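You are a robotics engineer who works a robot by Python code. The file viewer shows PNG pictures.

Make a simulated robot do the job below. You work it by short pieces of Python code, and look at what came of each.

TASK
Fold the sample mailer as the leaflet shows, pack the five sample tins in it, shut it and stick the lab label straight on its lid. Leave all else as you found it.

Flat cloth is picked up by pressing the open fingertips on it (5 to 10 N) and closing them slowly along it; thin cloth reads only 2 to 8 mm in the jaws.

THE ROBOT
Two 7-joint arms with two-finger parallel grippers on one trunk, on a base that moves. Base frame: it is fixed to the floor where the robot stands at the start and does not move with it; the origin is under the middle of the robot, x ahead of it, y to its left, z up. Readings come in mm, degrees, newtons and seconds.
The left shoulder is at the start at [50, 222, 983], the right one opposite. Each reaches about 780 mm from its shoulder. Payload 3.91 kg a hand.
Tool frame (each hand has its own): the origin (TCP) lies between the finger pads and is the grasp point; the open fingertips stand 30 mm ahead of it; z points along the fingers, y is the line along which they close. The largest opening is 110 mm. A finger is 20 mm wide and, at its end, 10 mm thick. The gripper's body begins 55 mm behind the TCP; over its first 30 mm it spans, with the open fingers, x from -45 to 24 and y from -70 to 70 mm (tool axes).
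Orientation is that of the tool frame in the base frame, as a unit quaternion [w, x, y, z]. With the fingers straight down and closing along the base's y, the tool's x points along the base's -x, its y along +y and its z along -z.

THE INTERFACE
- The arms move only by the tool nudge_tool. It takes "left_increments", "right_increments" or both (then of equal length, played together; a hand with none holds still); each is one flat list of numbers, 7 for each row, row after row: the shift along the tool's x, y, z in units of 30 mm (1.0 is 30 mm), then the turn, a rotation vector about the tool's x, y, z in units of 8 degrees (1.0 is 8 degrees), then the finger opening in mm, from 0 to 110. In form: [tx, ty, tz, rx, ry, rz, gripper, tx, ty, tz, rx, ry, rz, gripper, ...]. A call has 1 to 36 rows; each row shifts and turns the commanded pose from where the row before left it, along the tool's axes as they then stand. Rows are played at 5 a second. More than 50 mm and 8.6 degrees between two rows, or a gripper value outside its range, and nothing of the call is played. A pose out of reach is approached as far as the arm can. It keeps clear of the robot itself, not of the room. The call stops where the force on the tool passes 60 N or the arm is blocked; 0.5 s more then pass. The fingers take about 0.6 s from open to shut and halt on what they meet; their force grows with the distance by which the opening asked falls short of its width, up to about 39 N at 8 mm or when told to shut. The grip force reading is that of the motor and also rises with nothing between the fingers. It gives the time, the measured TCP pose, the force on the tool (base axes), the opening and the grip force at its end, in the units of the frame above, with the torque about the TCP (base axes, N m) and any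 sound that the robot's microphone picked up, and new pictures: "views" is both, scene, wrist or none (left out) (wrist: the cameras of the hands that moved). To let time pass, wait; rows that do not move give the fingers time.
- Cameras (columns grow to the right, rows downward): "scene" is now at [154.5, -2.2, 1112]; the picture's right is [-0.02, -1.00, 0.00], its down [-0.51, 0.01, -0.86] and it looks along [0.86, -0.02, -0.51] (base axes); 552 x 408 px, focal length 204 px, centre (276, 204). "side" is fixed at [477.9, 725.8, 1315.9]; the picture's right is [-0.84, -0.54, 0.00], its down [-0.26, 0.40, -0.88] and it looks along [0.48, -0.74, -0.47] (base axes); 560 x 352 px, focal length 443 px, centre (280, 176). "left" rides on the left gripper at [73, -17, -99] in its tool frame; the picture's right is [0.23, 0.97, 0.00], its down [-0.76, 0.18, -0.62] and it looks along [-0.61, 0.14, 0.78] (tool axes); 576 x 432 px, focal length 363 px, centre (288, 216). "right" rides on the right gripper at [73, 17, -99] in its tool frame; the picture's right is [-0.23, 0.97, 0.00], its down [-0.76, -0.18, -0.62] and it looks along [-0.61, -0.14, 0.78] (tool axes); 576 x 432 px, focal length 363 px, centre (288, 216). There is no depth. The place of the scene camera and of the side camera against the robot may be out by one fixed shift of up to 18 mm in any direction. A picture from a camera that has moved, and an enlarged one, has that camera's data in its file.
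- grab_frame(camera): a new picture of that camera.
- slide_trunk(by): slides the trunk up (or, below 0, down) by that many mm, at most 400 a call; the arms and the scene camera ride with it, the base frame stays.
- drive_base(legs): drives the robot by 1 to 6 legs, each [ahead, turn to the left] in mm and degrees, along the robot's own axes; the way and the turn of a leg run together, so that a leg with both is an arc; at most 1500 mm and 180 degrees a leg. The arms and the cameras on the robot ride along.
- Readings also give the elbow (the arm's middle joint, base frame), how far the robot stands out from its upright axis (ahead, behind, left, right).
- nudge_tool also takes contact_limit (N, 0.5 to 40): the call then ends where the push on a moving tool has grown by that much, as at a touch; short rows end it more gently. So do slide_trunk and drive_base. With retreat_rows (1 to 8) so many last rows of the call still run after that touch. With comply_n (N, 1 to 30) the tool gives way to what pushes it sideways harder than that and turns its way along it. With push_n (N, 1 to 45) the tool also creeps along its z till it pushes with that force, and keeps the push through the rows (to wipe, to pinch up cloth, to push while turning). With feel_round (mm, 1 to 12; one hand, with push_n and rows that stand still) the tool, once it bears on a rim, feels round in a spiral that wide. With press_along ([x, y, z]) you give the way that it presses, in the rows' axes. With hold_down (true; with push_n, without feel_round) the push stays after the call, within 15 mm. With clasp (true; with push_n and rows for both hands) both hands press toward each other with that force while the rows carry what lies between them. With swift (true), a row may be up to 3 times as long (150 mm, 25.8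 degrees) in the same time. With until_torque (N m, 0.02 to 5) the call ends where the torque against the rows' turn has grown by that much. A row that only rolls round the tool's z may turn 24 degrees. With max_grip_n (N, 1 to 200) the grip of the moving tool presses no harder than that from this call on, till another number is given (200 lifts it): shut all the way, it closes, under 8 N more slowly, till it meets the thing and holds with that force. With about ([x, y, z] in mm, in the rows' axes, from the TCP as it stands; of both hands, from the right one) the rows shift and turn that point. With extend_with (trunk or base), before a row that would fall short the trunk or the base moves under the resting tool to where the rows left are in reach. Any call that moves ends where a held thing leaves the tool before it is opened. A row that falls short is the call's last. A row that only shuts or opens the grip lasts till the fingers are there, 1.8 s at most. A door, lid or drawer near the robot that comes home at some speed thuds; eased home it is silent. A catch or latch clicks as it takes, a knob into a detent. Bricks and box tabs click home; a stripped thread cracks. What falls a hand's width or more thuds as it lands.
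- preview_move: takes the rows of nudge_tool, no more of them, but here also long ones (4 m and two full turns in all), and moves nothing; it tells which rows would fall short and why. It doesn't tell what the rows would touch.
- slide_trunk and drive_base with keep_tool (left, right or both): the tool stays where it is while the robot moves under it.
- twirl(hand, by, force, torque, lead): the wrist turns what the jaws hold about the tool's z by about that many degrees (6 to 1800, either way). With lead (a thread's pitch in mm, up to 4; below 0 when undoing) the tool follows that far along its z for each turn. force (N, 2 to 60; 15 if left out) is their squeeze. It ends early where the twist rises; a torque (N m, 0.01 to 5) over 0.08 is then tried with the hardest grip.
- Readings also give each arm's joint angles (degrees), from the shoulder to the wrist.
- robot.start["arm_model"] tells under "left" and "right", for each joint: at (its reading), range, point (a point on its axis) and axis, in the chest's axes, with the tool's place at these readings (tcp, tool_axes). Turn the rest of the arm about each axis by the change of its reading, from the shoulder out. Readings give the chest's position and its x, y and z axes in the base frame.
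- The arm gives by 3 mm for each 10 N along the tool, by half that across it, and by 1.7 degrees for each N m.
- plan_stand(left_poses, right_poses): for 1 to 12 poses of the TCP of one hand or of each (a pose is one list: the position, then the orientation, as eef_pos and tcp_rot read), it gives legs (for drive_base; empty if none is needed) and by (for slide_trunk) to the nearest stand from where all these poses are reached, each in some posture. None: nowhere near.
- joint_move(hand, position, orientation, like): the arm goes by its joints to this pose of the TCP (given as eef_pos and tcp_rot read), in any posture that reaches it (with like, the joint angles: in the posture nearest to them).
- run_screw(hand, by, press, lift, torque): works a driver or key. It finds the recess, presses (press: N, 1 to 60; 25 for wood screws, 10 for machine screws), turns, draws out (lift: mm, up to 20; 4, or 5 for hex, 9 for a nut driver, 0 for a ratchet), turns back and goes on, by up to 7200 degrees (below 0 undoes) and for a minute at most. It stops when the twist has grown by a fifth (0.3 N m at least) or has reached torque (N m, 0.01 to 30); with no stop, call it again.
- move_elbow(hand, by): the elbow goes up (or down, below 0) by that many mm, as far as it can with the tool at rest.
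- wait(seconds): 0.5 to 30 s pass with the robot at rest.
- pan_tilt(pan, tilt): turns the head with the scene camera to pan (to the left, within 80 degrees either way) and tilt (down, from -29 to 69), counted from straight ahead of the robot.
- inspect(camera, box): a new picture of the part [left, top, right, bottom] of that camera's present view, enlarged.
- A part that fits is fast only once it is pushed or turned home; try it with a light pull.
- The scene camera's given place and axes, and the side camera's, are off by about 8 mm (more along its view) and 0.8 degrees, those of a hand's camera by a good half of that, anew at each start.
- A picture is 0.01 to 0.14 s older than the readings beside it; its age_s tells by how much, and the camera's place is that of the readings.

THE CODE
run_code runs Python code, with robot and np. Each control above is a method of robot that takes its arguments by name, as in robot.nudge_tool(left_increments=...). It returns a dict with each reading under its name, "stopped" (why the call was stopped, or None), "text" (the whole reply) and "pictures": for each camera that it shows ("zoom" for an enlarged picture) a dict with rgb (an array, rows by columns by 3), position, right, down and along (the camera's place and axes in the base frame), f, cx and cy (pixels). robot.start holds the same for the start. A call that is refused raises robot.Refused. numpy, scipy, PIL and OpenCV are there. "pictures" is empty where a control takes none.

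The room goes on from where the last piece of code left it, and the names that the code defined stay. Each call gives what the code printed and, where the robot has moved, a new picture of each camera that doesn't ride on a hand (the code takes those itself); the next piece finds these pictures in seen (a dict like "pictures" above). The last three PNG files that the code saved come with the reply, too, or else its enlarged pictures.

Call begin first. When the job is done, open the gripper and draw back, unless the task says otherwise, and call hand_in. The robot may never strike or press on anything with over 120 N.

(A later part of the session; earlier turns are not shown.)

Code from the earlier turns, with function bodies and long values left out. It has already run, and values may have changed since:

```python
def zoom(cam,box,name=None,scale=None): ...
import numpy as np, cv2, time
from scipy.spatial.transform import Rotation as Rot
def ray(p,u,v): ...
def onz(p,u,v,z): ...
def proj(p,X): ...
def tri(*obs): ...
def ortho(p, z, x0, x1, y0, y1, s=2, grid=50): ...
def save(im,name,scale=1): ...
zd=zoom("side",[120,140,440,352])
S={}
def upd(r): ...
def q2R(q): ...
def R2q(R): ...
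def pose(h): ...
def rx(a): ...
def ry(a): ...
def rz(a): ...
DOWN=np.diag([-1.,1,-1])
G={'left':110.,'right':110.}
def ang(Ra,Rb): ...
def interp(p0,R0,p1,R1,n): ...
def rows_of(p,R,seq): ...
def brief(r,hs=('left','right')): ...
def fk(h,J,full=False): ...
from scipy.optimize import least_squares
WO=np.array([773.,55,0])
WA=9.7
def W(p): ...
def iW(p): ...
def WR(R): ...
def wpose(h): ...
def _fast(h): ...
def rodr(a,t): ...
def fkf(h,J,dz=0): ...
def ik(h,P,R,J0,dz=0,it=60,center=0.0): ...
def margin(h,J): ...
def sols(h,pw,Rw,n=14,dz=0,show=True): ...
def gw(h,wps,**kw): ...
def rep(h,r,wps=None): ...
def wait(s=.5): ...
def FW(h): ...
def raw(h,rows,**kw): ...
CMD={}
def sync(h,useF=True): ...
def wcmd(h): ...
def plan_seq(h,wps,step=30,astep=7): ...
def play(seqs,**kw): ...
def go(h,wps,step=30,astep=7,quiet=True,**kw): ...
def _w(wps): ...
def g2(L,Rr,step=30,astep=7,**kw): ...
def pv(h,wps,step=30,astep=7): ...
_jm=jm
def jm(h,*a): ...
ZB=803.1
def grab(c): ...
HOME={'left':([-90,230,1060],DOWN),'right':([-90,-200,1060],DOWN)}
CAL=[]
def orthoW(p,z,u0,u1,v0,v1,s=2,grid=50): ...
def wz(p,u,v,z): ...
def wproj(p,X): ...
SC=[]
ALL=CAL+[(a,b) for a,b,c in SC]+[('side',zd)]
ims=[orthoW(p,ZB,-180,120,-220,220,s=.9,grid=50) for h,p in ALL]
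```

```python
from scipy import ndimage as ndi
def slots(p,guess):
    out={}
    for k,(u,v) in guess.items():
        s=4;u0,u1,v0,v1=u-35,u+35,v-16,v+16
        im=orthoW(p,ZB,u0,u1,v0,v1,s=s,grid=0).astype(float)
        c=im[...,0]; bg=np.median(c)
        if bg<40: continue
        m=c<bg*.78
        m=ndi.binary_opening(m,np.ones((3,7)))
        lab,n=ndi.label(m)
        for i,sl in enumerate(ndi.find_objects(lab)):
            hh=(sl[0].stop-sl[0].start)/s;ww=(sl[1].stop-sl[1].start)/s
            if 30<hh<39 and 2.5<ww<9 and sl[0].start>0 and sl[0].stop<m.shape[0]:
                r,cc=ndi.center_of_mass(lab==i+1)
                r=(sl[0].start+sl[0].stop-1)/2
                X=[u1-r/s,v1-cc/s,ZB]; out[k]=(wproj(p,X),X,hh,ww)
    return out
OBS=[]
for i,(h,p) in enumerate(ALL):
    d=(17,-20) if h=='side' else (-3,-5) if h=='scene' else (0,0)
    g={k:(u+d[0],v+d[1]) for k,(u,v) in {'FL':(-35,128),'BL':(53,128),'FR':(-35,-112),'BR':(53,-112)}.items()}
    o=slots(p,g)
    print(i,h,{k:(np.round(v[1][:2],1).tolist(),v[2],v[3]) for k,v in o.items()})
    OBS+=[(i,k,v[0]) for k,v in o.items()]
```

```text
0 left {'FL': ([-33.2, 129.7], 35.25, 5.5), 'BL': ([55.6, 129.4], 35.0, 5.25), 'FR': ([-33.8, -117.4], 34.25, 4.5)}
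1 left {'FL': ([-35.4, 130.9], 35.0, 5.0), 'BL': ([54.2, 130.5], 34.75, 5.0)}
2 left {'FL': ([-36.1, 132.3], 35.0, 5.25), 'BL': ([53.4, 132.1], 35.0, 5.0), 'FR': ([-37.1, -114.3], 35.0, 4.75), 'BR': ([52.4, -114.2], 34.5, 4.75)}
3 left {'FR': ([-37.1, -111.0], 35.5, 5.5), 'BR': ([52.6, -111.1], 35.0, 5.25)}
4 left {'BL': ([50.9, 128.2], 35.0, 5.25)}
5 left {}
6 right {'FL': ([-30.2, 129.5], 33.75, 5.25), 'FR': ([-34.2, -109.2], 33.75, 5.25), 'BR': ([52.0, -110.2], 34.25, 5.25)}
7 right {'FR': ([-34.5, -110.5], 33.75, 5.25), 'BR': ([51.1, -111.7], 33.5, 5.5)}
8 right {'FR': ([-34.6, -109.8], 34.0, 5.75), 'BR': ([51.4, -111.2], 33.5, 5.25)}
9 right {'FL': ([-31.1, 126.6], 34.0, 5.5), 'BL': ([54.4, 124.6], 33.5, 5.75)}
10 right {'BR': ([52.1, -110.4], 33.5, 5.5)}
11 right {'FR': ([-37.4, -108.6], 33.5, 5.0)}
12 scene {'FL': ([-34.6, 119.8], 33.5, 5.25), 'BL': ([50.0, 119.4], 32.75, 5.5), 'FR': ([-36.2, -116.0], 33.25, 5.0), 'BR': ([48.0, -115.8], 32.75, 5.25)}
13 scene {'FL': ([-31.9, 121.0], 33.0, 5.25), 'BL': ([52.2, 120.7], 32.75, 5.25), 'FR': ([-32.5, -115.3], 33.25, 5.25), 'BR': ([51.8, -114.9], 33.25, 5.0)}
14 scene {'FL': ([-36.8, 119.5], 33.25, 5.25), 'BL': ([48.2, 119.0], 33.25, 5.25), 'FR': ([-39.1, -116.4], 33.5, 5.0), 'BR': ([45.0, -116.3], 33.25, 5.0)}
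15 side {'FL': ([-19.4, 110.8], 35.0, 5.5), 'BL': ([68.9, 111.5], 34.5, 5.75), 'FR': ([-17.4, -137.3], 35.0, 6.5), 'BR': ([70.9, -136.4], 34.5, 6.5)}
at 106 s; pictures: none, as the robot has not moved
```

```python
CAMS=['left','right','scene','side']
COR={c:np.zeros(6) for c in CAMS}
def fix(c,p,x=None):
    x=COR[c] if x is None else x
    B=np.stack([p['right'],p['down'],p['along']],1)
    U,_,Vt=np.linalg.svd(B);B=U@Vt
    q=dict(p);q['position']=p['position']+B@x[:3]
    B2=B@Rot.from_rotvec(np.radians(x[3:6])).as_matrix()
    q['right'],q['down'],q['along']=B2.T
    return q
def slotpts(y):
    u,v,a,du,dv=y
    return {k:rz(a)@np.array([su*du,sv*dv,0])+[u,v,ZB] for k,(su,sv) in {'FL':(-1,1),'BL':(1,1),'FR':(-1,-1),'BR':(1,-1)}.items()}
def res(x):
    P=slotpts(x[24:29]);out=[]
    for i,k,uv in OBS:
        h,p=ALL[i];j=CAMS.index(h)
        q=fix(h,p,x[6*j:6*j+6]);out+=list((wz(q,*uv,ZB)-P[k])[:2]/(1.5 if h=='scene' else .7))
    for j,h in enumerate(CAMS):
        sg=np.array([5,5,10,.8,.8,.8])*(0.6 if j<2 else 1.2)
        out+=list(x[6*j:6*j+6]/sg)
    return np.array(out)
x0=np.r_[np.zeros(24),8,8,0,43,120]
sol=least_squares(res,x0);x=sol.x
np.set_printoptions(precision=2)
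print(x[:24].reshape(4,6),x[24:],np.sqrt(np.mean(sol.fun**2)))
cov=np.linalg.inv(sol.jac.T@sol.jac);print(np.sqrt(np.diag(cov)))
print(np.round(sol.fun[:2*len(OBS)],1))
np.set_printoptions(precision=1)
for j,h in enumerate(CAMS): COR[h]=x[6*j:6*j+6]
def fingers(h,p,im,scale=1,P=None,w=None):
    P0,R=pose(h) if P is None else P; w=S[h+'_width'] if w is None else w
    for sy in(-1,1):
        pts=np.array([[-10,sy*w/2,-20],[-10,sy*w/2,30],[10,sy*w/2,30],[10,sy*w/2,-20],[10,sy*w/2,30],[10,sy*(w/2+10),30],[10,sy*(w/2+10),10]])@R.T+P0
        cv2.polylines(im,[np.round(proj(p,pts)*scale).astype(np.int32)],False,(0,255,255),1)
out=[]
for h in('left','right'):
    p=grab(h);im=cv2.resize(p['rgb'],None,fx=2,fy=2,interpolation=cv2.INTER_CUBIC);fingers(h,fix(h,p),im,2);out.append(im[150:600])
save(np.vstack(out),'a.png')
```

```text
[[ 0.84  0.01 10.59  0.01  0.04  0.19]
 [ 1.54  1.15 -2.52 -0.03 -0.19 -0.64]
 [-6.65  1.79 -6.63  0.48 -0.1  -0.05]
 [ 2.71  4.34 -3.65 -0.59  0.38  0.57]] [ 10.34   9.4   -0.36  43.26 119.58] 0.6432539608892444
[1.26 1.   1.02 0.16 0.21 0.15 1.4  1.27 0.98 0.22 0.24 0.14 4.06 4.02 1.63 0.39 0.38 0.14 3.6  4.   4.73 0.23 0.23 0.25 0.24 0.24 0.12 0.16 0.27]
[ 1.   1.   0.7  1.   1.2 -0.1 -0.1  0.3 -0.   0.3 -0.9 -0.3 -0.4 -0.1 -0.9 -0.  -0.5  0.3 -0.6  0.9 -0.3  1.  -0.9  1.   0.6  0.9  1.1 -0.1  1.8 -0.  -0.2
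 -0.4  0.6 -0.4 -1.3  0.4 -0.6  0.4 -0.  -1.9 -0.  -2.  -0.1 -1.6 -0.4 -0.3 -0.1 -0.3 -0.2  0.   0.  -0.2 -0.4  0.3  0.  -0.3 -0.6  0.   0.6 -0.2  0.1  0.4
  0.3 -0.1  0.5  0.2  0.1 -0.3 -0.3  0.  -0.1 -0.2  0.3  0.1  0.1 -0.3 -0.2  0.3]
at 106 s; pictures: a.png
```

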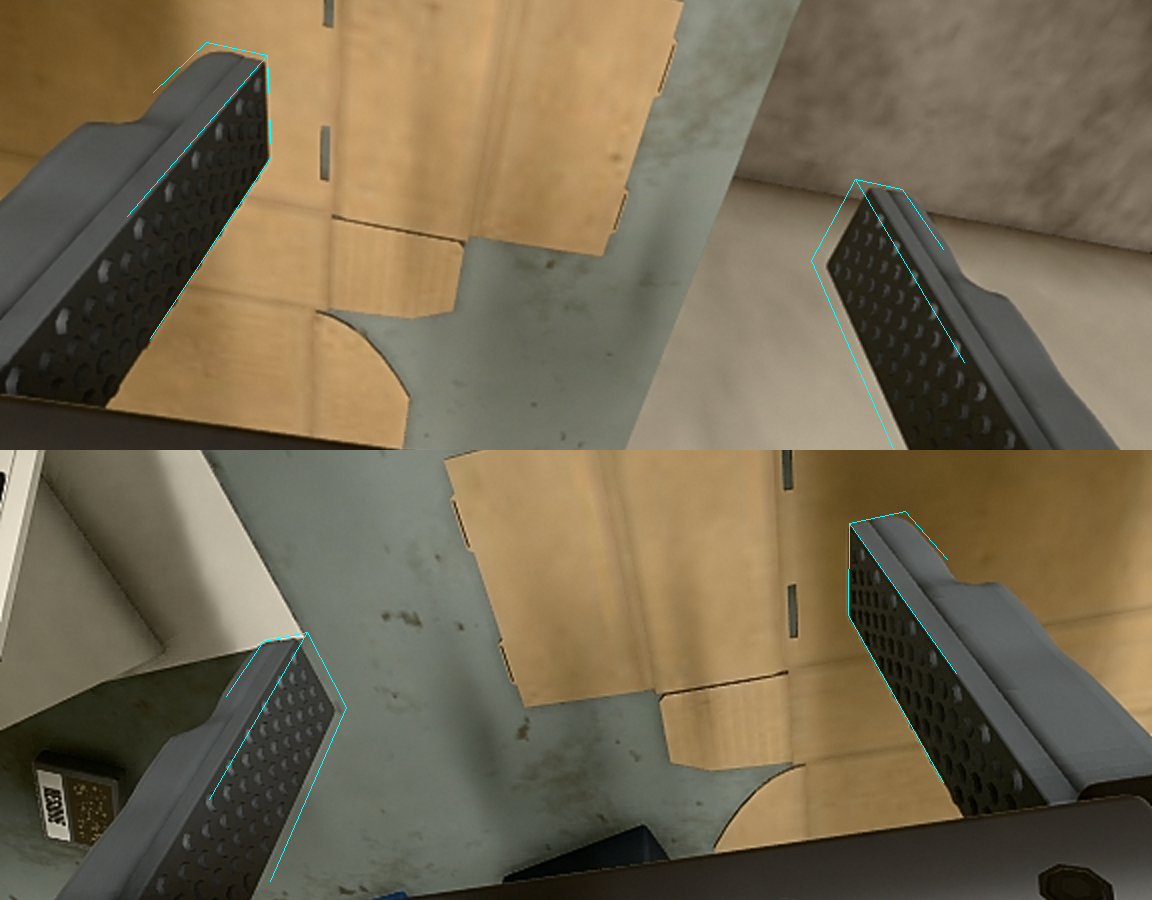

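```python
WO=W([10.34,9.4,0]); WA=WA-0.36
_grab=grab
def grab(c): return fix(c,_grab(c))
def zm(c,box): return fix(c,zoom(c,box))
def zw(c,pts,pad=6):
    f=grab(c);uv=wproj(f,pts);H,Wd=f['rgb'].shape[:2]
    return zm(c,[max(0,int(uv[:,0].min()-pad)),max(0,int(uv[:,1].min()-pad)),min(Wd,int(uv[:,0].max()+pad)),min(H,int(uv[:,1].max()+pad))])
def rect(u0,u1,v0,v1,z0=803,z1=None):
    return [[u,v,z] for u in(u0,u1) for v in(v0,v1) for z in([z0] if z1 is None else [z0,z1])]
p=zw('scene',rect(-170,100,0,300));save(orthoW(p,ZB,-180,110,-10,310,s=3.2,grid=20),'a.png')
p=zw('scene',rect(70,410,-10,220));save(orthoW(p,ZB,70,420,-30,250,s=3,grid=20),'b.png')
p=zw('scene',rect(-170,410,-300,300));save(orthoW(p,ZB,-260,440,-400,360,s=1.4,grid=50),'c.png')
```

```text
at 106 s; pictures: a.png, b.png, c.png
```

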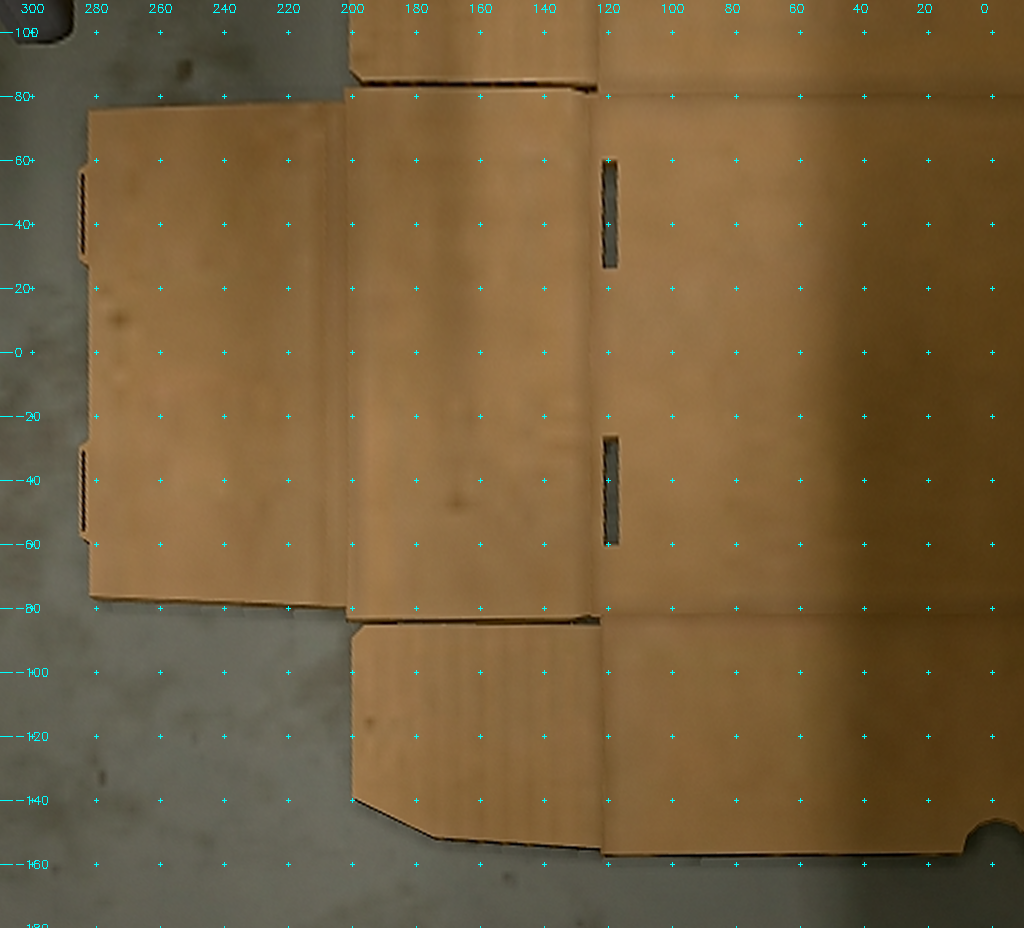

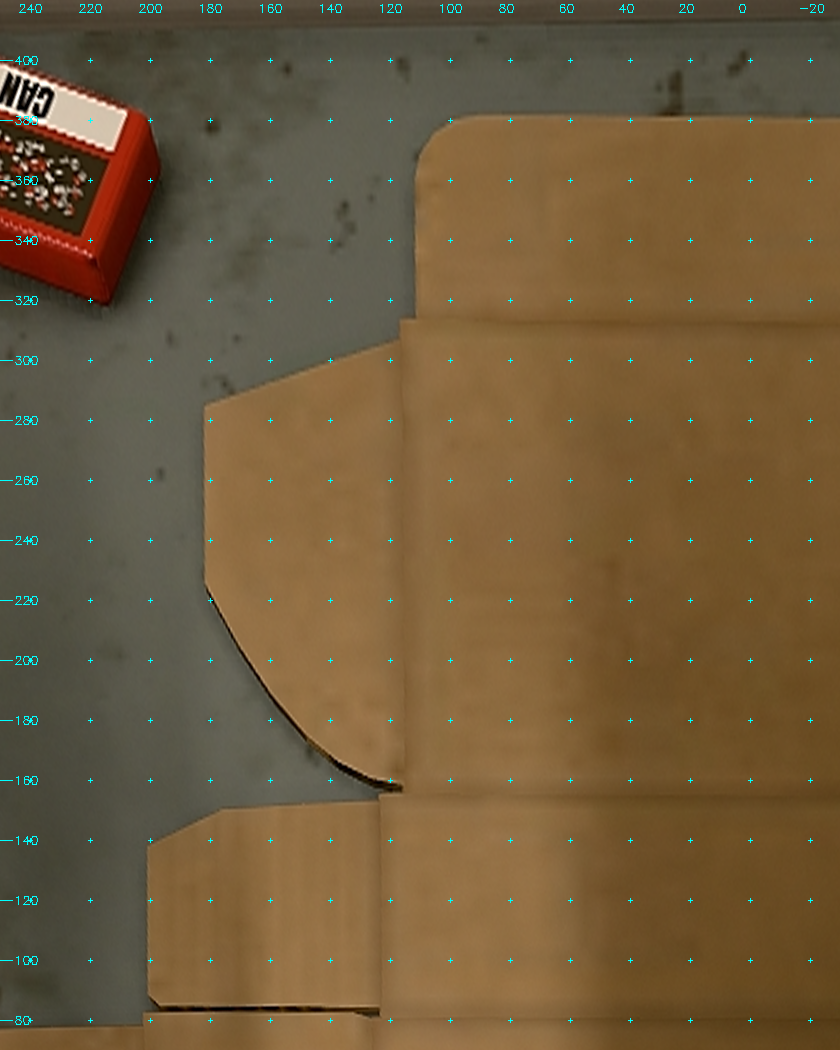

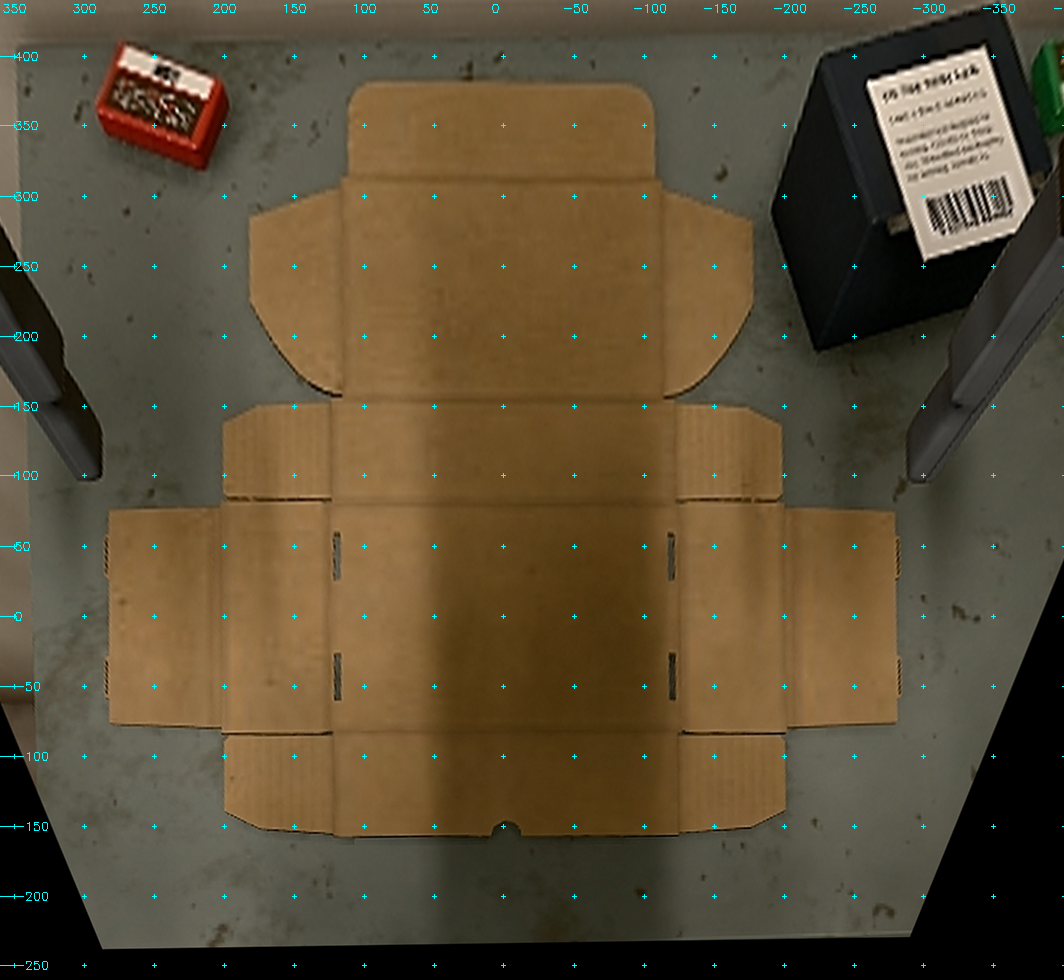

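```python
def free(h): return np.linalg.norm(S[h+'_ft_force'])<2.6
_gw=gw
def gw(h,wps,keep=False,**kw):
    if not keep and free(h): sync(h,False)
    return _gw(h,wps,**kw)
def rep(h,r,wps=None):
    p,R=wpose(h)
    s='t=%.0f %s p=%s F=%s w=%.1f J=%s'%(r['t'],h,p,np.array(r[h+'_ft_force'])@rz(WA),r[h+'_width'],np.round(S[h+'_joint angles']).astype(int))
    if wps is not None and not r.get('stopped'):
        lp=[w[0] for w in wps if w[0] is not None]; lr=[w[1] for w in wps if len(w)>1 and w[1] is not None]
        if lp and np.linalg.norm(p-lp[-1])>2: s+=' ERR %s'%(p-lp[-1])
        if lr and ang(R,lr[-1])>1.5: s+=' AERR %.1f'%ang(R,lr[-1])
    if r.get('stopped'): s+=' STOP: '+str(r['stopped']).split(';')[0].replace('the force on the tool changed by as much as was asked','touch')
    ex=[l for l in r['text'].split('\n') if not any(l.startswith(k) for k in('t:','left_','right_','trunk travel','robot x','stands out','chest','head pan','left joints allow','right joints allow','stopped in'))]
    if ex: s+='\n   TEXT: '+' | '.join(ex)
    print(s)
def at(X,R,off): return np.array(X,float)-R@np.array(off,float)
def pt(h,off):
    p,R=wpose(h);return p+R@np.array(off,float)
def rel(h,d,**kw):
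    p,R=wcmd(h);return gw(h,[(p+np.array(d,float),R)],keep=True,**kw)
def hold(h,u,v,R,g,F=18,z=ZB,above=110):
    gw(h,[(at([u,v,z+above],R,[0,0,30]),R,g),(at([u,v,z+12],R,[0,0,30]),R,g)],quiet=True)
    gw(h,[(at([u,v,z+4],R,[0,0,30]),R,g)],quiet=True,step=5)
    r=raw(h,[[0,0,0,0,0,0,g]]*6,push_n=F,hold_down=True);rep(h,r);sync(h)
YL=rz(-90)@DOWN; YR=rz(90)@DOWN
hold('left',0,80,YL,100,F=22)
Rf=ry(1.5)@DOWN; FB=[-10,0,30]
gw('right',[(at([-166,-40,900],Rf,FB),Rf,0),(at([-166,-40,812],Rf,FB),Rf,0)])
gw('right',[(at([-166,-40,795],Rf,FB),Rf,0)],step=2,contact_limit=2.5)
print(pt('right',FB),Rf[:,2])
```

```text
t=112 left p=[  0.9  79.1 832.7] F=[-1.4  3.5 21.1] w=99.8 J=[  80   20 -106   81   83  -69  -27]
t=115 right p=[-173.3  -41.2  843.3] F=[ 0.4  0.1 -0.3] w=0.1 J=[  83   21 -115  118   72  -69  102] ERR [ 1.9 -1.2  1. ]
t=117 right p=[-174.5  -39.4  829.7] F=[-0.1 -1.3  1.7] w=0.1 J=[  82   19 -116  116   71  -68  102] STOP: stopped in row 10 (right hand): touch
[-165.3  -39.5  799.4] [-0.  0. -1.]
at 117 s; pictures: scene, side
```

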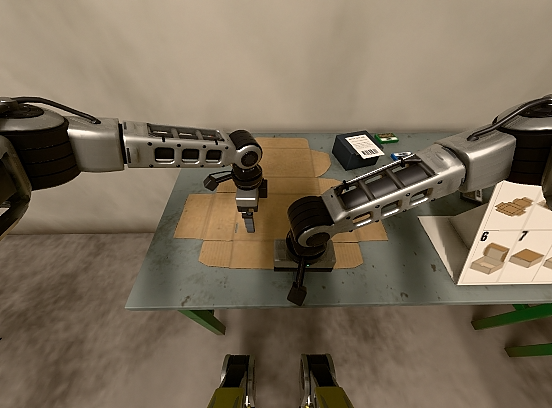

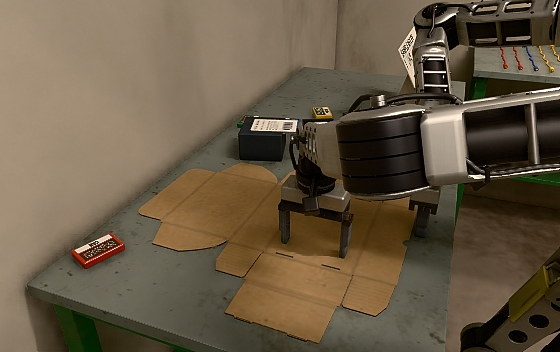

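```python
sync('right',False)
rel('right',[0,0,.4],quiet=True);wait(.5);print(pt('right',FB),FW('right'))
rel('right',[14,0,0],step=1,contact_limit=4)
wait(.5);print(pt('right',FB),FW('right'),FW('left'))
save(grab('right')['rgb'],'a.png',1.5)
```

```text
[-165.3  -39.5  799.4] [-0.3 -0.6  1.4]
t=120 right p=[-172.6  -39.1  830.8] F=[ 1.2 -0.6  1.1] w=0.1 J=[  82   19 -116  115   71  -68  102] STOP: stopped in row 4 (right hand): touch
[-163.8  -39.1  800.6] [ 0.4 -0.4  1.4] [-2.6  3.  22.3]
at 120 s; pictures: scene, side, a.png
```

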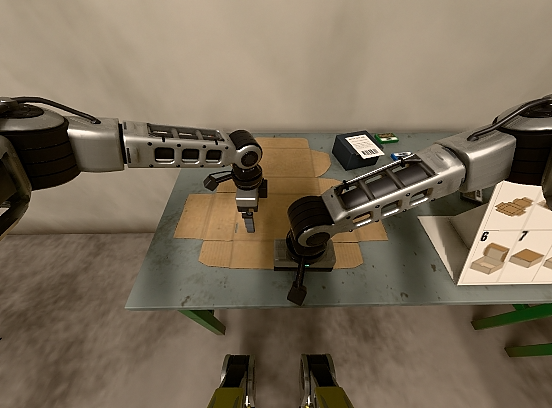

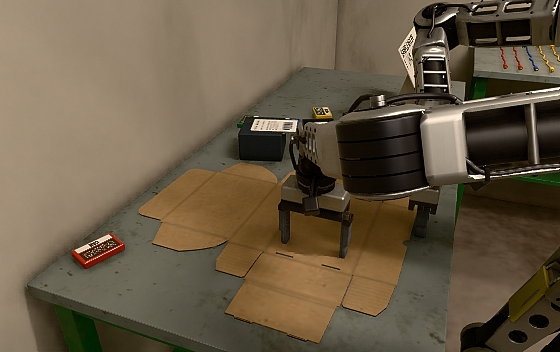

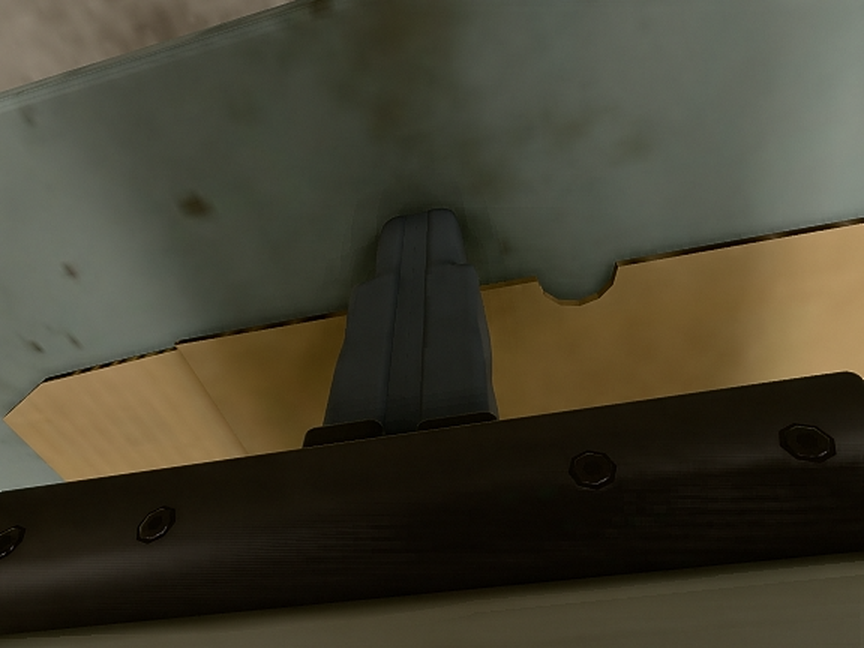

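```python
def still(h,n=3):
    r=raw(h,[[0,0,0,0,0,0,G[h]]]*n);return FW(h)
def stepto(h,d,Fmax,nmax,off=FB,verbose=True):
    d=np.array(d,float);e=d/np.linalg.norm(d)
    for i in range(nmax):
        rel(h,d,quiet=True);F=still(h)
        if verbose: print(pt(h,off),F)
        if -F@e>Fmax: return True
    return False
rel('right',[0,0,.6],quiet=True);print(still('right'),pt('right',FB))
stepto('right',[1.2,0,0],4,10)
```

```text
[ 0.6 -0.2  0.1] [-164.2  -39.3  799.1]
[-163.2  -38.2  800.9] [-0.6  0.1 -0.6]
[-162.   -39.3  800.4] [ 0.1 -0.1  0.1]
[-160.7  -40.2  799.6] [-0.6  0.5  0. ]
[-159.9  -39.8  801.5] [0.2 0.5 0. ]
[-157.5  -40.9  799.7] [-0.2  0.  -0.9]
[-156.9  -40.2  799.7] [-0.2 -0.2 -0.6]
[-157.4  -39.4  800.8] [-2.1  0.   0. ]
[-157.3  -39.4  800.8] [-2.3 -0.9 -1.2]
[-157.2  -39.5  800.5] [-6.7 -0.7  2. ]
at 133 s; pictures: scene, side
```

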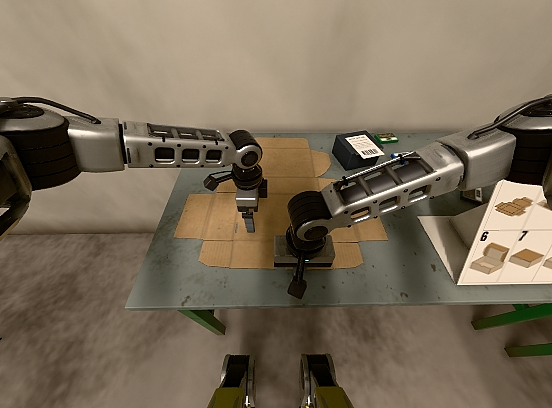

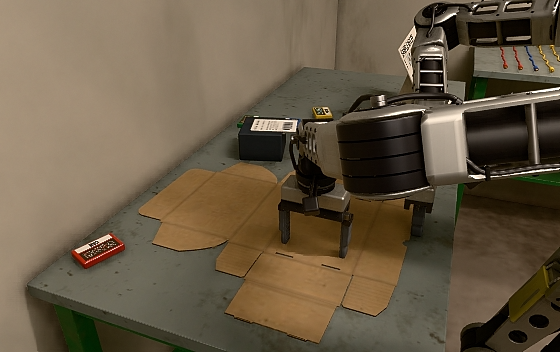

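```python
ZT=800.0;ZB=803.0
def arcd(r,a0,a1):  # shift (inward, up) of a point on radius r
    a0,a1=np.radians([a0,a1]);return r*(np.cos(a0)-np.cos(a1)),r*(np.sin(a1)-np.sin(a0))
a0=0
for a1 in(3,6,10,15,20):
    di,dz=arcd(76,a0,a1);a0=a1
    rel('right',[di,0,dz],quiet=True,step=2);print(a1,still('right'),pt('right',FB))
save(grab('right')['rgb'],'a.png',1.5)
```

```text
3 [-5.5 -2.4 -0.3] [-154.9  -39.5  802.7]
6 [-0.6 -0.6  0.3] [-153.5  -38.8  807.5]
10 [-0.4 -0.  -0.2] [-151.3  -38.6  813.2]
15 [-0.8  1.1 -0.2] [-151.8  -39.3  818.2]
20 [-0.2 -0.9 -0.3] [-149.2  -39.6  825.1]
at 142 s; pictures: scene, side, a.png
```

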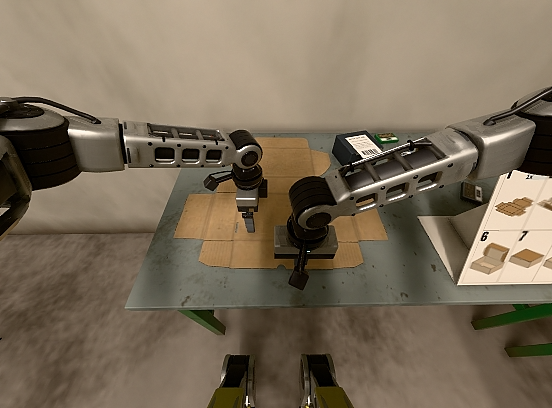

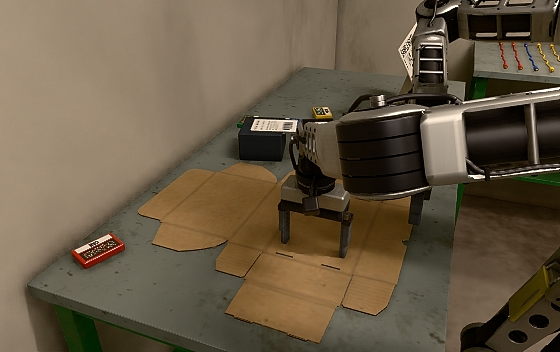

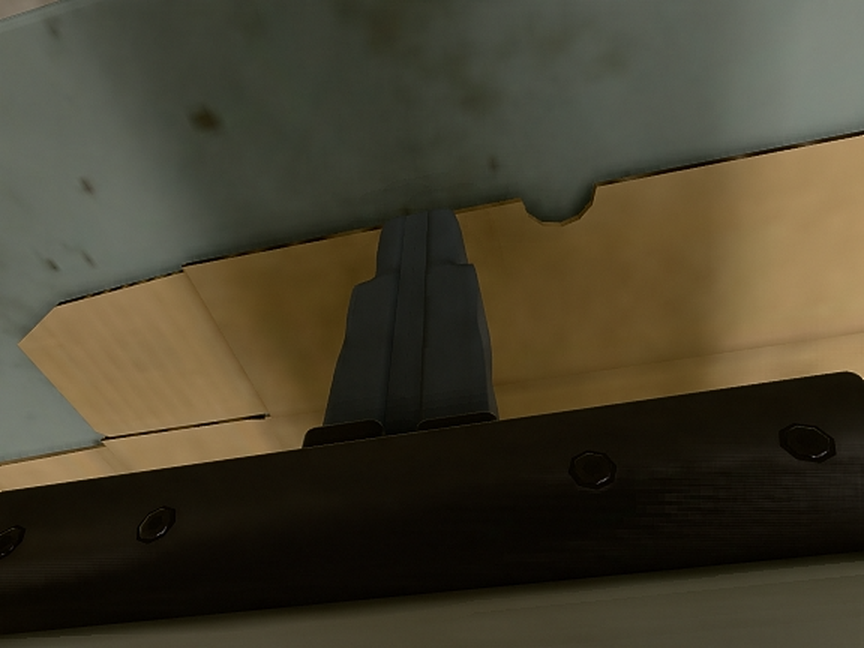

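```python
def blend(h,k=.35):
    p,R=pose(h);pc,Rc=CMD[h]
    if np.linalg.norm(p-pc)>6 or ang(R,Rc)>3: k=1
    CMD[h]=(pc+k*(p-pc),Rc@Rot.from_rotvec(k*Rot.from_matrix(Rc.T@R).as_rotvec()).as_matrix())
def gw(h,wps,keep=False,**kw):
    if not keep and free(h): blend(h)
    return _gw(h,wps,**kw)
def cpt(h,off):
    p,R=wcmd(h);return p+R@np.array(off,float)
Rp=ry(-4)@YR
print(Rp)
sy=1 if Rp[0,1]<0 else -1
PAD=[0,sy*55,30]
rel('right',[0,0,30],quiet=True)
gw('right',[(at([-165,-45,860],Rp,PAD),Rp,110),(at([-165,-45,810],Rp,PAD),Rp,110)])
gw('right',[(at([-165,-45,805],Rp,PAD),Rp,110)])
stepto('right',[0,0,-1],1.5,9,off=PAD)
print(cpt('right',PAD))
save(np.vstack([grab('right')['rgb'],grab('left')['rgb']]),'a.png',1.3)
```

```text
[[-0.  -1.   0.1]
 [-1.   0.   0. ]
 [-0.  -0.1 -1. ]]
t=146 right p=[-112.8  -46.1  842.2] F=[0.1 0.4 0. ] w=109.6 J=[  90   19 -120  110   74  -62    7] ERR [-0.6 -1.1 -1.6]
t=147 right p=[-111.8  -44.9  837.9] F=[ 0.2 -0.  -0.1] w=109.6 J=[  89   19 -120  109   74  -62    7]
[-164.8  -44.7  804.4] [-0.4  0.5 -1. ]
[-165.6  -44.6  803.4] [ 0.6 -0.3  0.4]
[-165.1  -43.3  801.4] [ 0.2 -0.1  0.1]
[-165.   -43.3  801.4] [-0.3 -0.   0.5]
[-164.8  -43.9  800.3] [ 0.1 -0.4  4.5]
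[-165.  -45.  800.]
at 153 s; pictures: scene, side, a.png
```

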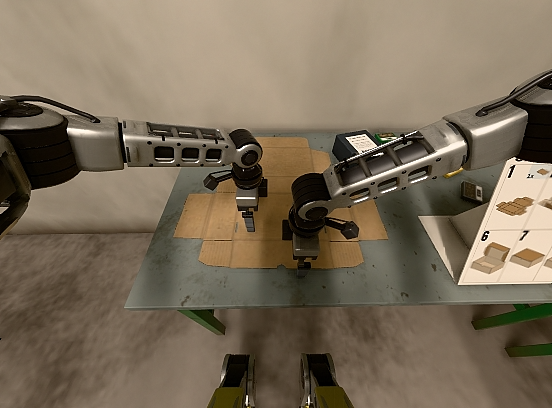

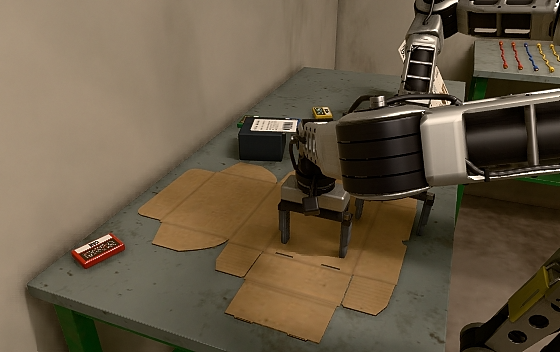

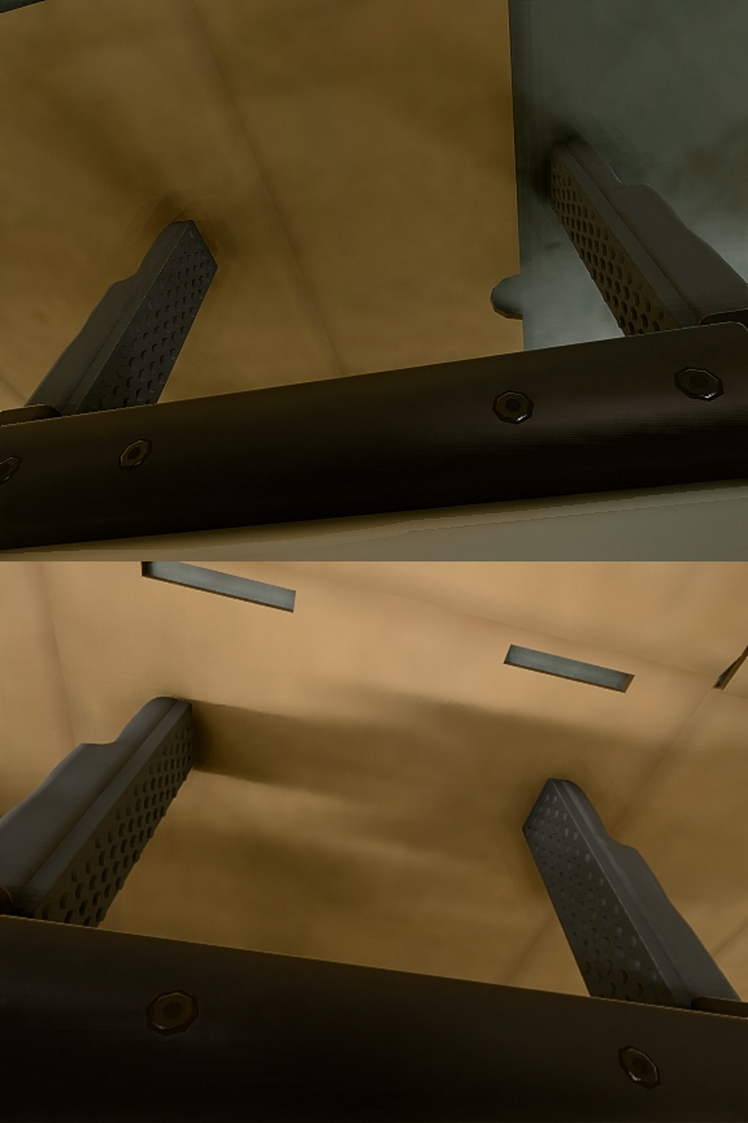

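```python
rel('right',[0,0,1.0],quiet=True)
rel('right',[5,0,0],quiet=True,step=2)
stepto('right',[1,0,0],5,10,off=PAD)
print('cmd',cpt('right',PAD))
ims=[]
a0=0
for a1 in(1.5,3,5,8):
    di,dz=arcd(76,a0,a1);a0=a1
    rel('right',[di,0,dz],quiet=True,step=1);print(a1,still('right'),pt('right',PAD),cpt('right',PAD))
    ims.append(zoom('right',[340,80,500,200])['rgb'])
save(np.vstack([np.hstack(ims[:2]),np.hstack(ims[2:])]),'a.png')
```

```text
[-159.   -44.1  801.7] [-1.3 -0.3  0.4]
[-158.6  -44.2  801.5] [-1.1 -0.1  1.6]
[-156.6  -45.8  800.5] [-1.   0.1  1.1]
[-156.6  -44.4  801.4] [-0.7  0.   2.6]
[-155.8  -44.4  799.5] [-2.7 -0.5  0.9]
[-155.6  -44.5  799.4] [-3.2 -0.6  0.9]
[-155.6  -44.5  799.4] [-5.1 -0.3  0.6]
cmd [-153.  -45.  801.]
1.5 [-4.6 -0.8 -1.2] [-155.3  -43.5  801.9] [-153.  -45.  803.]
3 [-4.9 -0.1 -0.7] [-155.9  -45.4  804.1] [-152.9  -45.   805. ]
5 [-4.6 -0.1 -0.4] [-155.4  -45.7  804.9] [-152.7  -45.   807.6]
8 [-4.3 -1.  -2.5] [-155.2  -45.2  807.7] [-152.3  -45.   811.6]
at 169 s; pictures: scene, side, a.png
```

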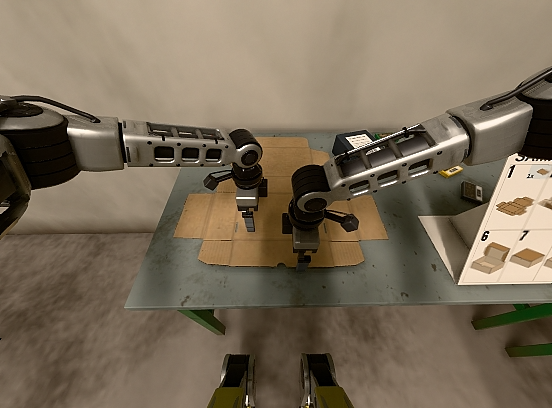

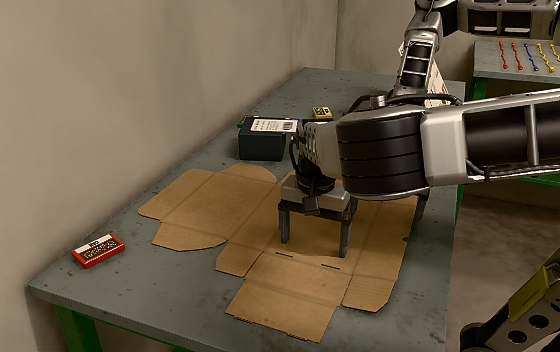

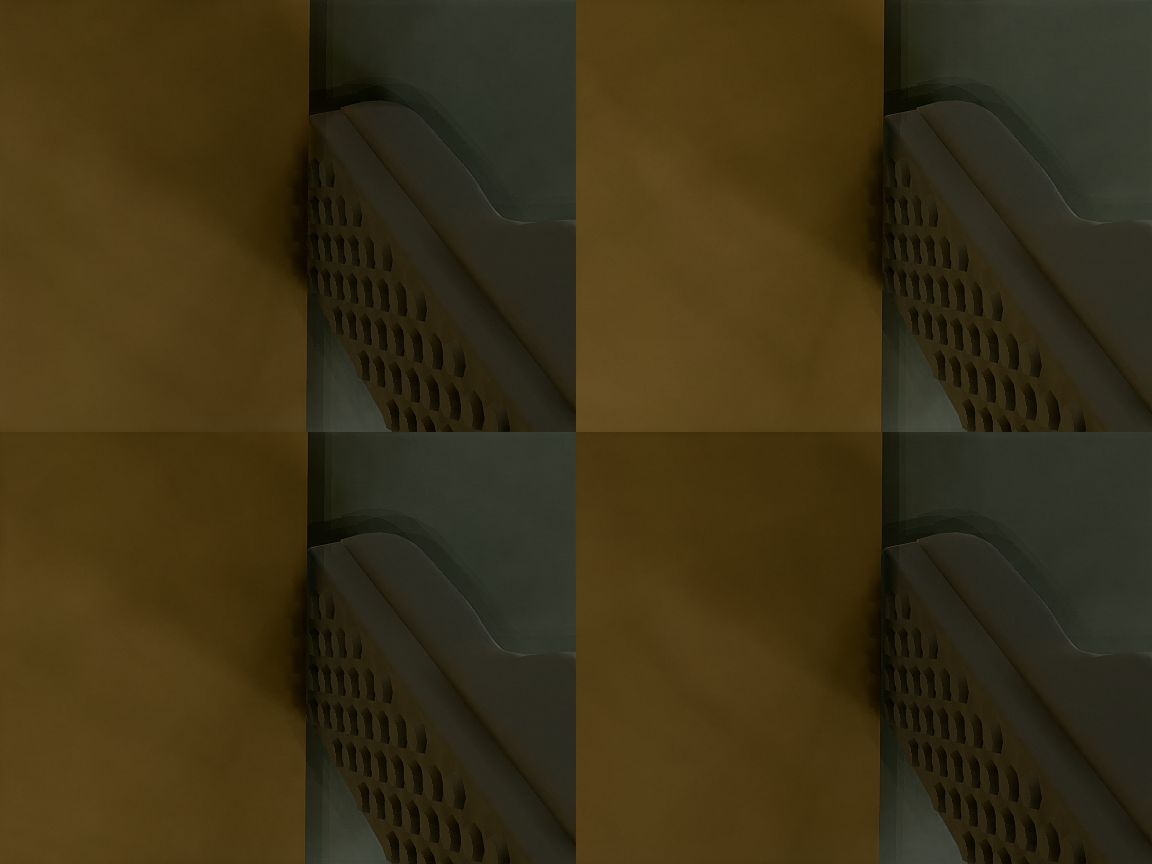

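```python
rel('right',[1.5,0,0],quiet=True);print(still('right'))
ims=[]
for a1 in(12,16,20,25,30):
    di,dz=arcd(76,a0,a1);a0=a1
    rel('right',[di,0,dz],quiet=True,step=2);F=still('right');print(a1,F,pt('right',PAD),cpt('right',PAD))
    ims.append(zoom('right',[340,80,500,200])['rgb'])
    if F[0]>-1.5:break
save(np.hstack(ims[-2:]),'a.png')
```

```text
[-4.7 -2.1 -1.9]
12 [-6.1 -2.2 -2.3] [-152.2  -45.8  813.7] [-149.8  -45.   816.8]
16 [-6.9 -2.5 -2.4] [-151.8  -45.2  818.7] [-148.6  -45.   821.9]
20 [-6.3 -1.3 -2.1] [-150.6  -46.1  824.8] [-146.9  -45.   827. ]
25 [-6.1 -2.7 -1.7] [-148.4  -46.   830.5] [-144.4  -45.   833.1]
30 [-6.3 -3.3 -0.9] [-144.6  -46.1  837.5] [-141.3  -45.   839. ]
at 178 s; pictures: scene, side, a.png
```

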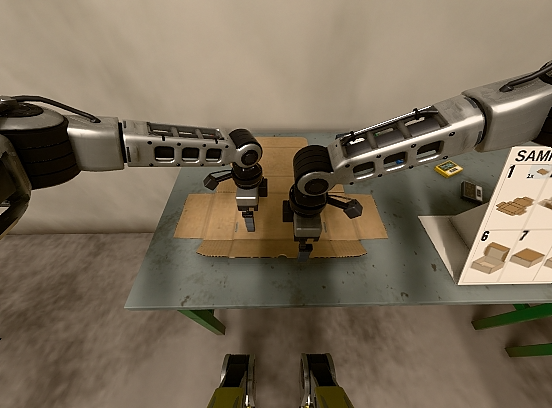

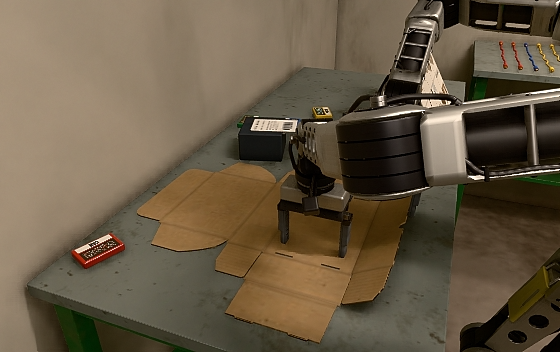

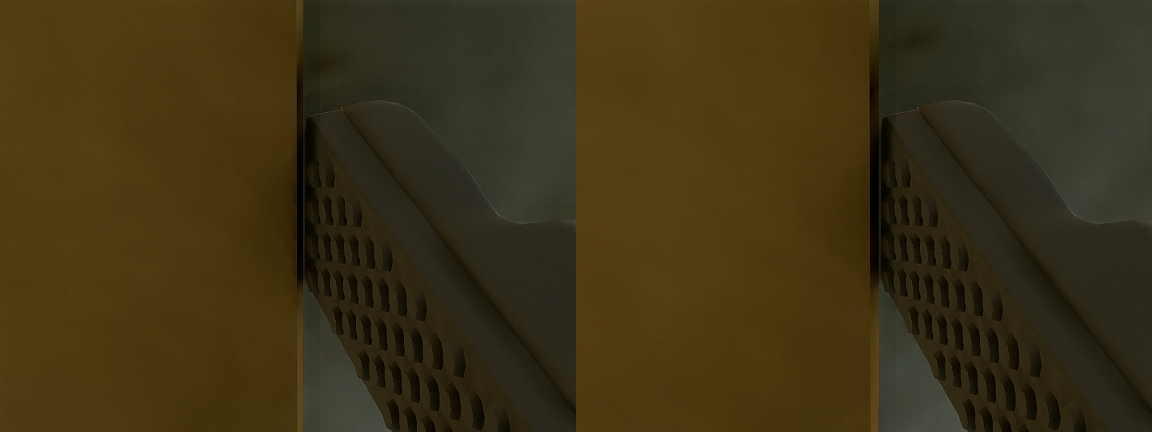

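```python
rel('right',[-8,0,-8],step=2,quiet=True);print(still('right'),pt('right',PAD))
rel('right',[-12,0,-8],step=3,quiet=True);print(still('right'),pt('right',PAD))
# blank model for overlays
def T_(R=np.eye(3),t=(0,0,0)):
    A=np.eye(4);A[:3,:3]=R;A[:3,3]=t;return A
def hinge(p,ax,a):
    R=Rot.from_rotvec(np.radians(a)*np.array(ax,float)).as_matrix();p=np.array(p,float);return T_(R,p-R@p)
ANG=dict(front=0,back=0,lid=0,tuck=0,efL=0,efR=0,ebL=0,ebR=0,sL=0,sR=0,tL=0,tR=0,iL=0,iR=0,fL=0,fR=0)
BOX=[0.,0.,0.]
def model(A=None,box=None,zs=0):
    a=dict(ANG);a.update(A or {});b=box or BOX
    B=T_(rz(b[2]),[b[0],b[1],801.5]);out={}
    def add(n,T,pts): out[n]=np.array([T[:3,:3]@np.array([x,y,zs])+T[:3,3] for x,y in pts])
    add('floor',B,[(-81,-126),(81,-126),(81,126),(-81,126)])
    Tf=B@hinge([-81,0,0],[0,1,0],a['front']);add('front',Tf,[(-81,-123),(-156.5,-123),(-156.5,-10),(-146,0),(-156.5,10),(-156.5,123),(-81,123)])
    Tb=B@hinge([81,0,0],[0,-1,0],a['back']);add('back',Tb,[(81,-123),(155,-123),(155,123),(81,123)])
    Tl=Tb@hinge([155,0,0],[0,-1,0],a['lid']);add('lid',Tl,[(155,-115),(312,-115),(312,115),(155,115)])
    Tt=Tl@hinge([312,0,0],[0,-1,0],a['tuck']);add('tuck',Tt,[(312,-111),(362,-111),(375,-105),(380,-92),(380,92),(375,105),(362,111),(312,111)])
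    for n,s in(('L',1),('R',-1)):
        m=lambda P:[(x,s*y) for x,y in P]
        add('ef'+n,Tf@hinge([0,s*123,0],[s,0,0],a['ef'+n]),m([(-85,123),(-85,200),(-139,200),(-152,175),(-155,123)]))
        add('eb'+n,Tb@hinge([0,s*123,0],[s,0,0],a['eb'+n]),m([(85,123),(85,200),(138,200),(150,175),(153,123)]))
        Ts=B@hinge([0,s*126,0],[s,0,0],a['s'+n]);add('s'+n,Ts,m([(-83,126),(-83,202),(83,202),(83,126)]))
        Tp=Ts@hinge([0,s*202,0],[s,0,0],a['t'+n]);add('t'+n,Tp,m([(-79,202),(-79,209),(79,209),(79,202)]))
        Ti=Tp@hinge([0,s*209,0],[s,0,0],a['i'+n]);add('i'+n,Ti,m([(-79,209),(-76.5,282),(76.5,282),(79,209)]))
        add('f'+n,Tl@hinge([0,s*115,0],[s,0,0],a['f'+n]),m([(157,115),(163,135),(175,150),(200,168),(225,181),(285,181),(306,115)]))
    return out
def overlay(p,A=None,box=None,scale=1,only=None,col=(0,255,255)):
    im=cv2.resize(p['rgb'],None,fx=scale,fy=scale,interpolation=cv2.INTER_CUBIC)
    for n,P in model(A,box).items():
        if only and n not in only: continue
        Q=np.concatenate([np.linspace(P[i],P[(i+1)%len(P)],12) for i in range(len(P))])
        uv=wproj(p,Q)*scale; ok=((Q@rz(WA).T+WO-p['position'])@p['along'])>20
        for i in range(len(Q)-1):
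            if ok[i] and ok[i+1]: cv2.line(im,tuple(np.round(uv[i]).astype(int)),tuple(np.round(uv[i+1]).astype(int)),col,1)
    return im
def fit1(p,uv,name,idx,key,A=None,rng=(-30,180)):
    best=[]
    for a in np.arange(*rng,.5):
        AA=dict(A or {});AA[key]=a
        best.append((np.linalg.norm(wproj(p,model(AA)[name][idx])-uv),a))
    return min(best)
pS=zw('side',rect(-170,-60,-210,210,800,880));save(overlay(pS,dict(front=15),scale=2),'a.png')
pC=zw('scene',rect(-170,100,-210,210,800,880));save(overlay(pC,dict(front=15),scale=2),'b.png')
```

```text
[0.4 0.  0.1] [-151.2  -44.4  829.9]
[ 0.4 -0.2 -0.5] [-163.3  -45.1  822.7]
at 183 s; pictures: scene, side, a.png, b.png
```

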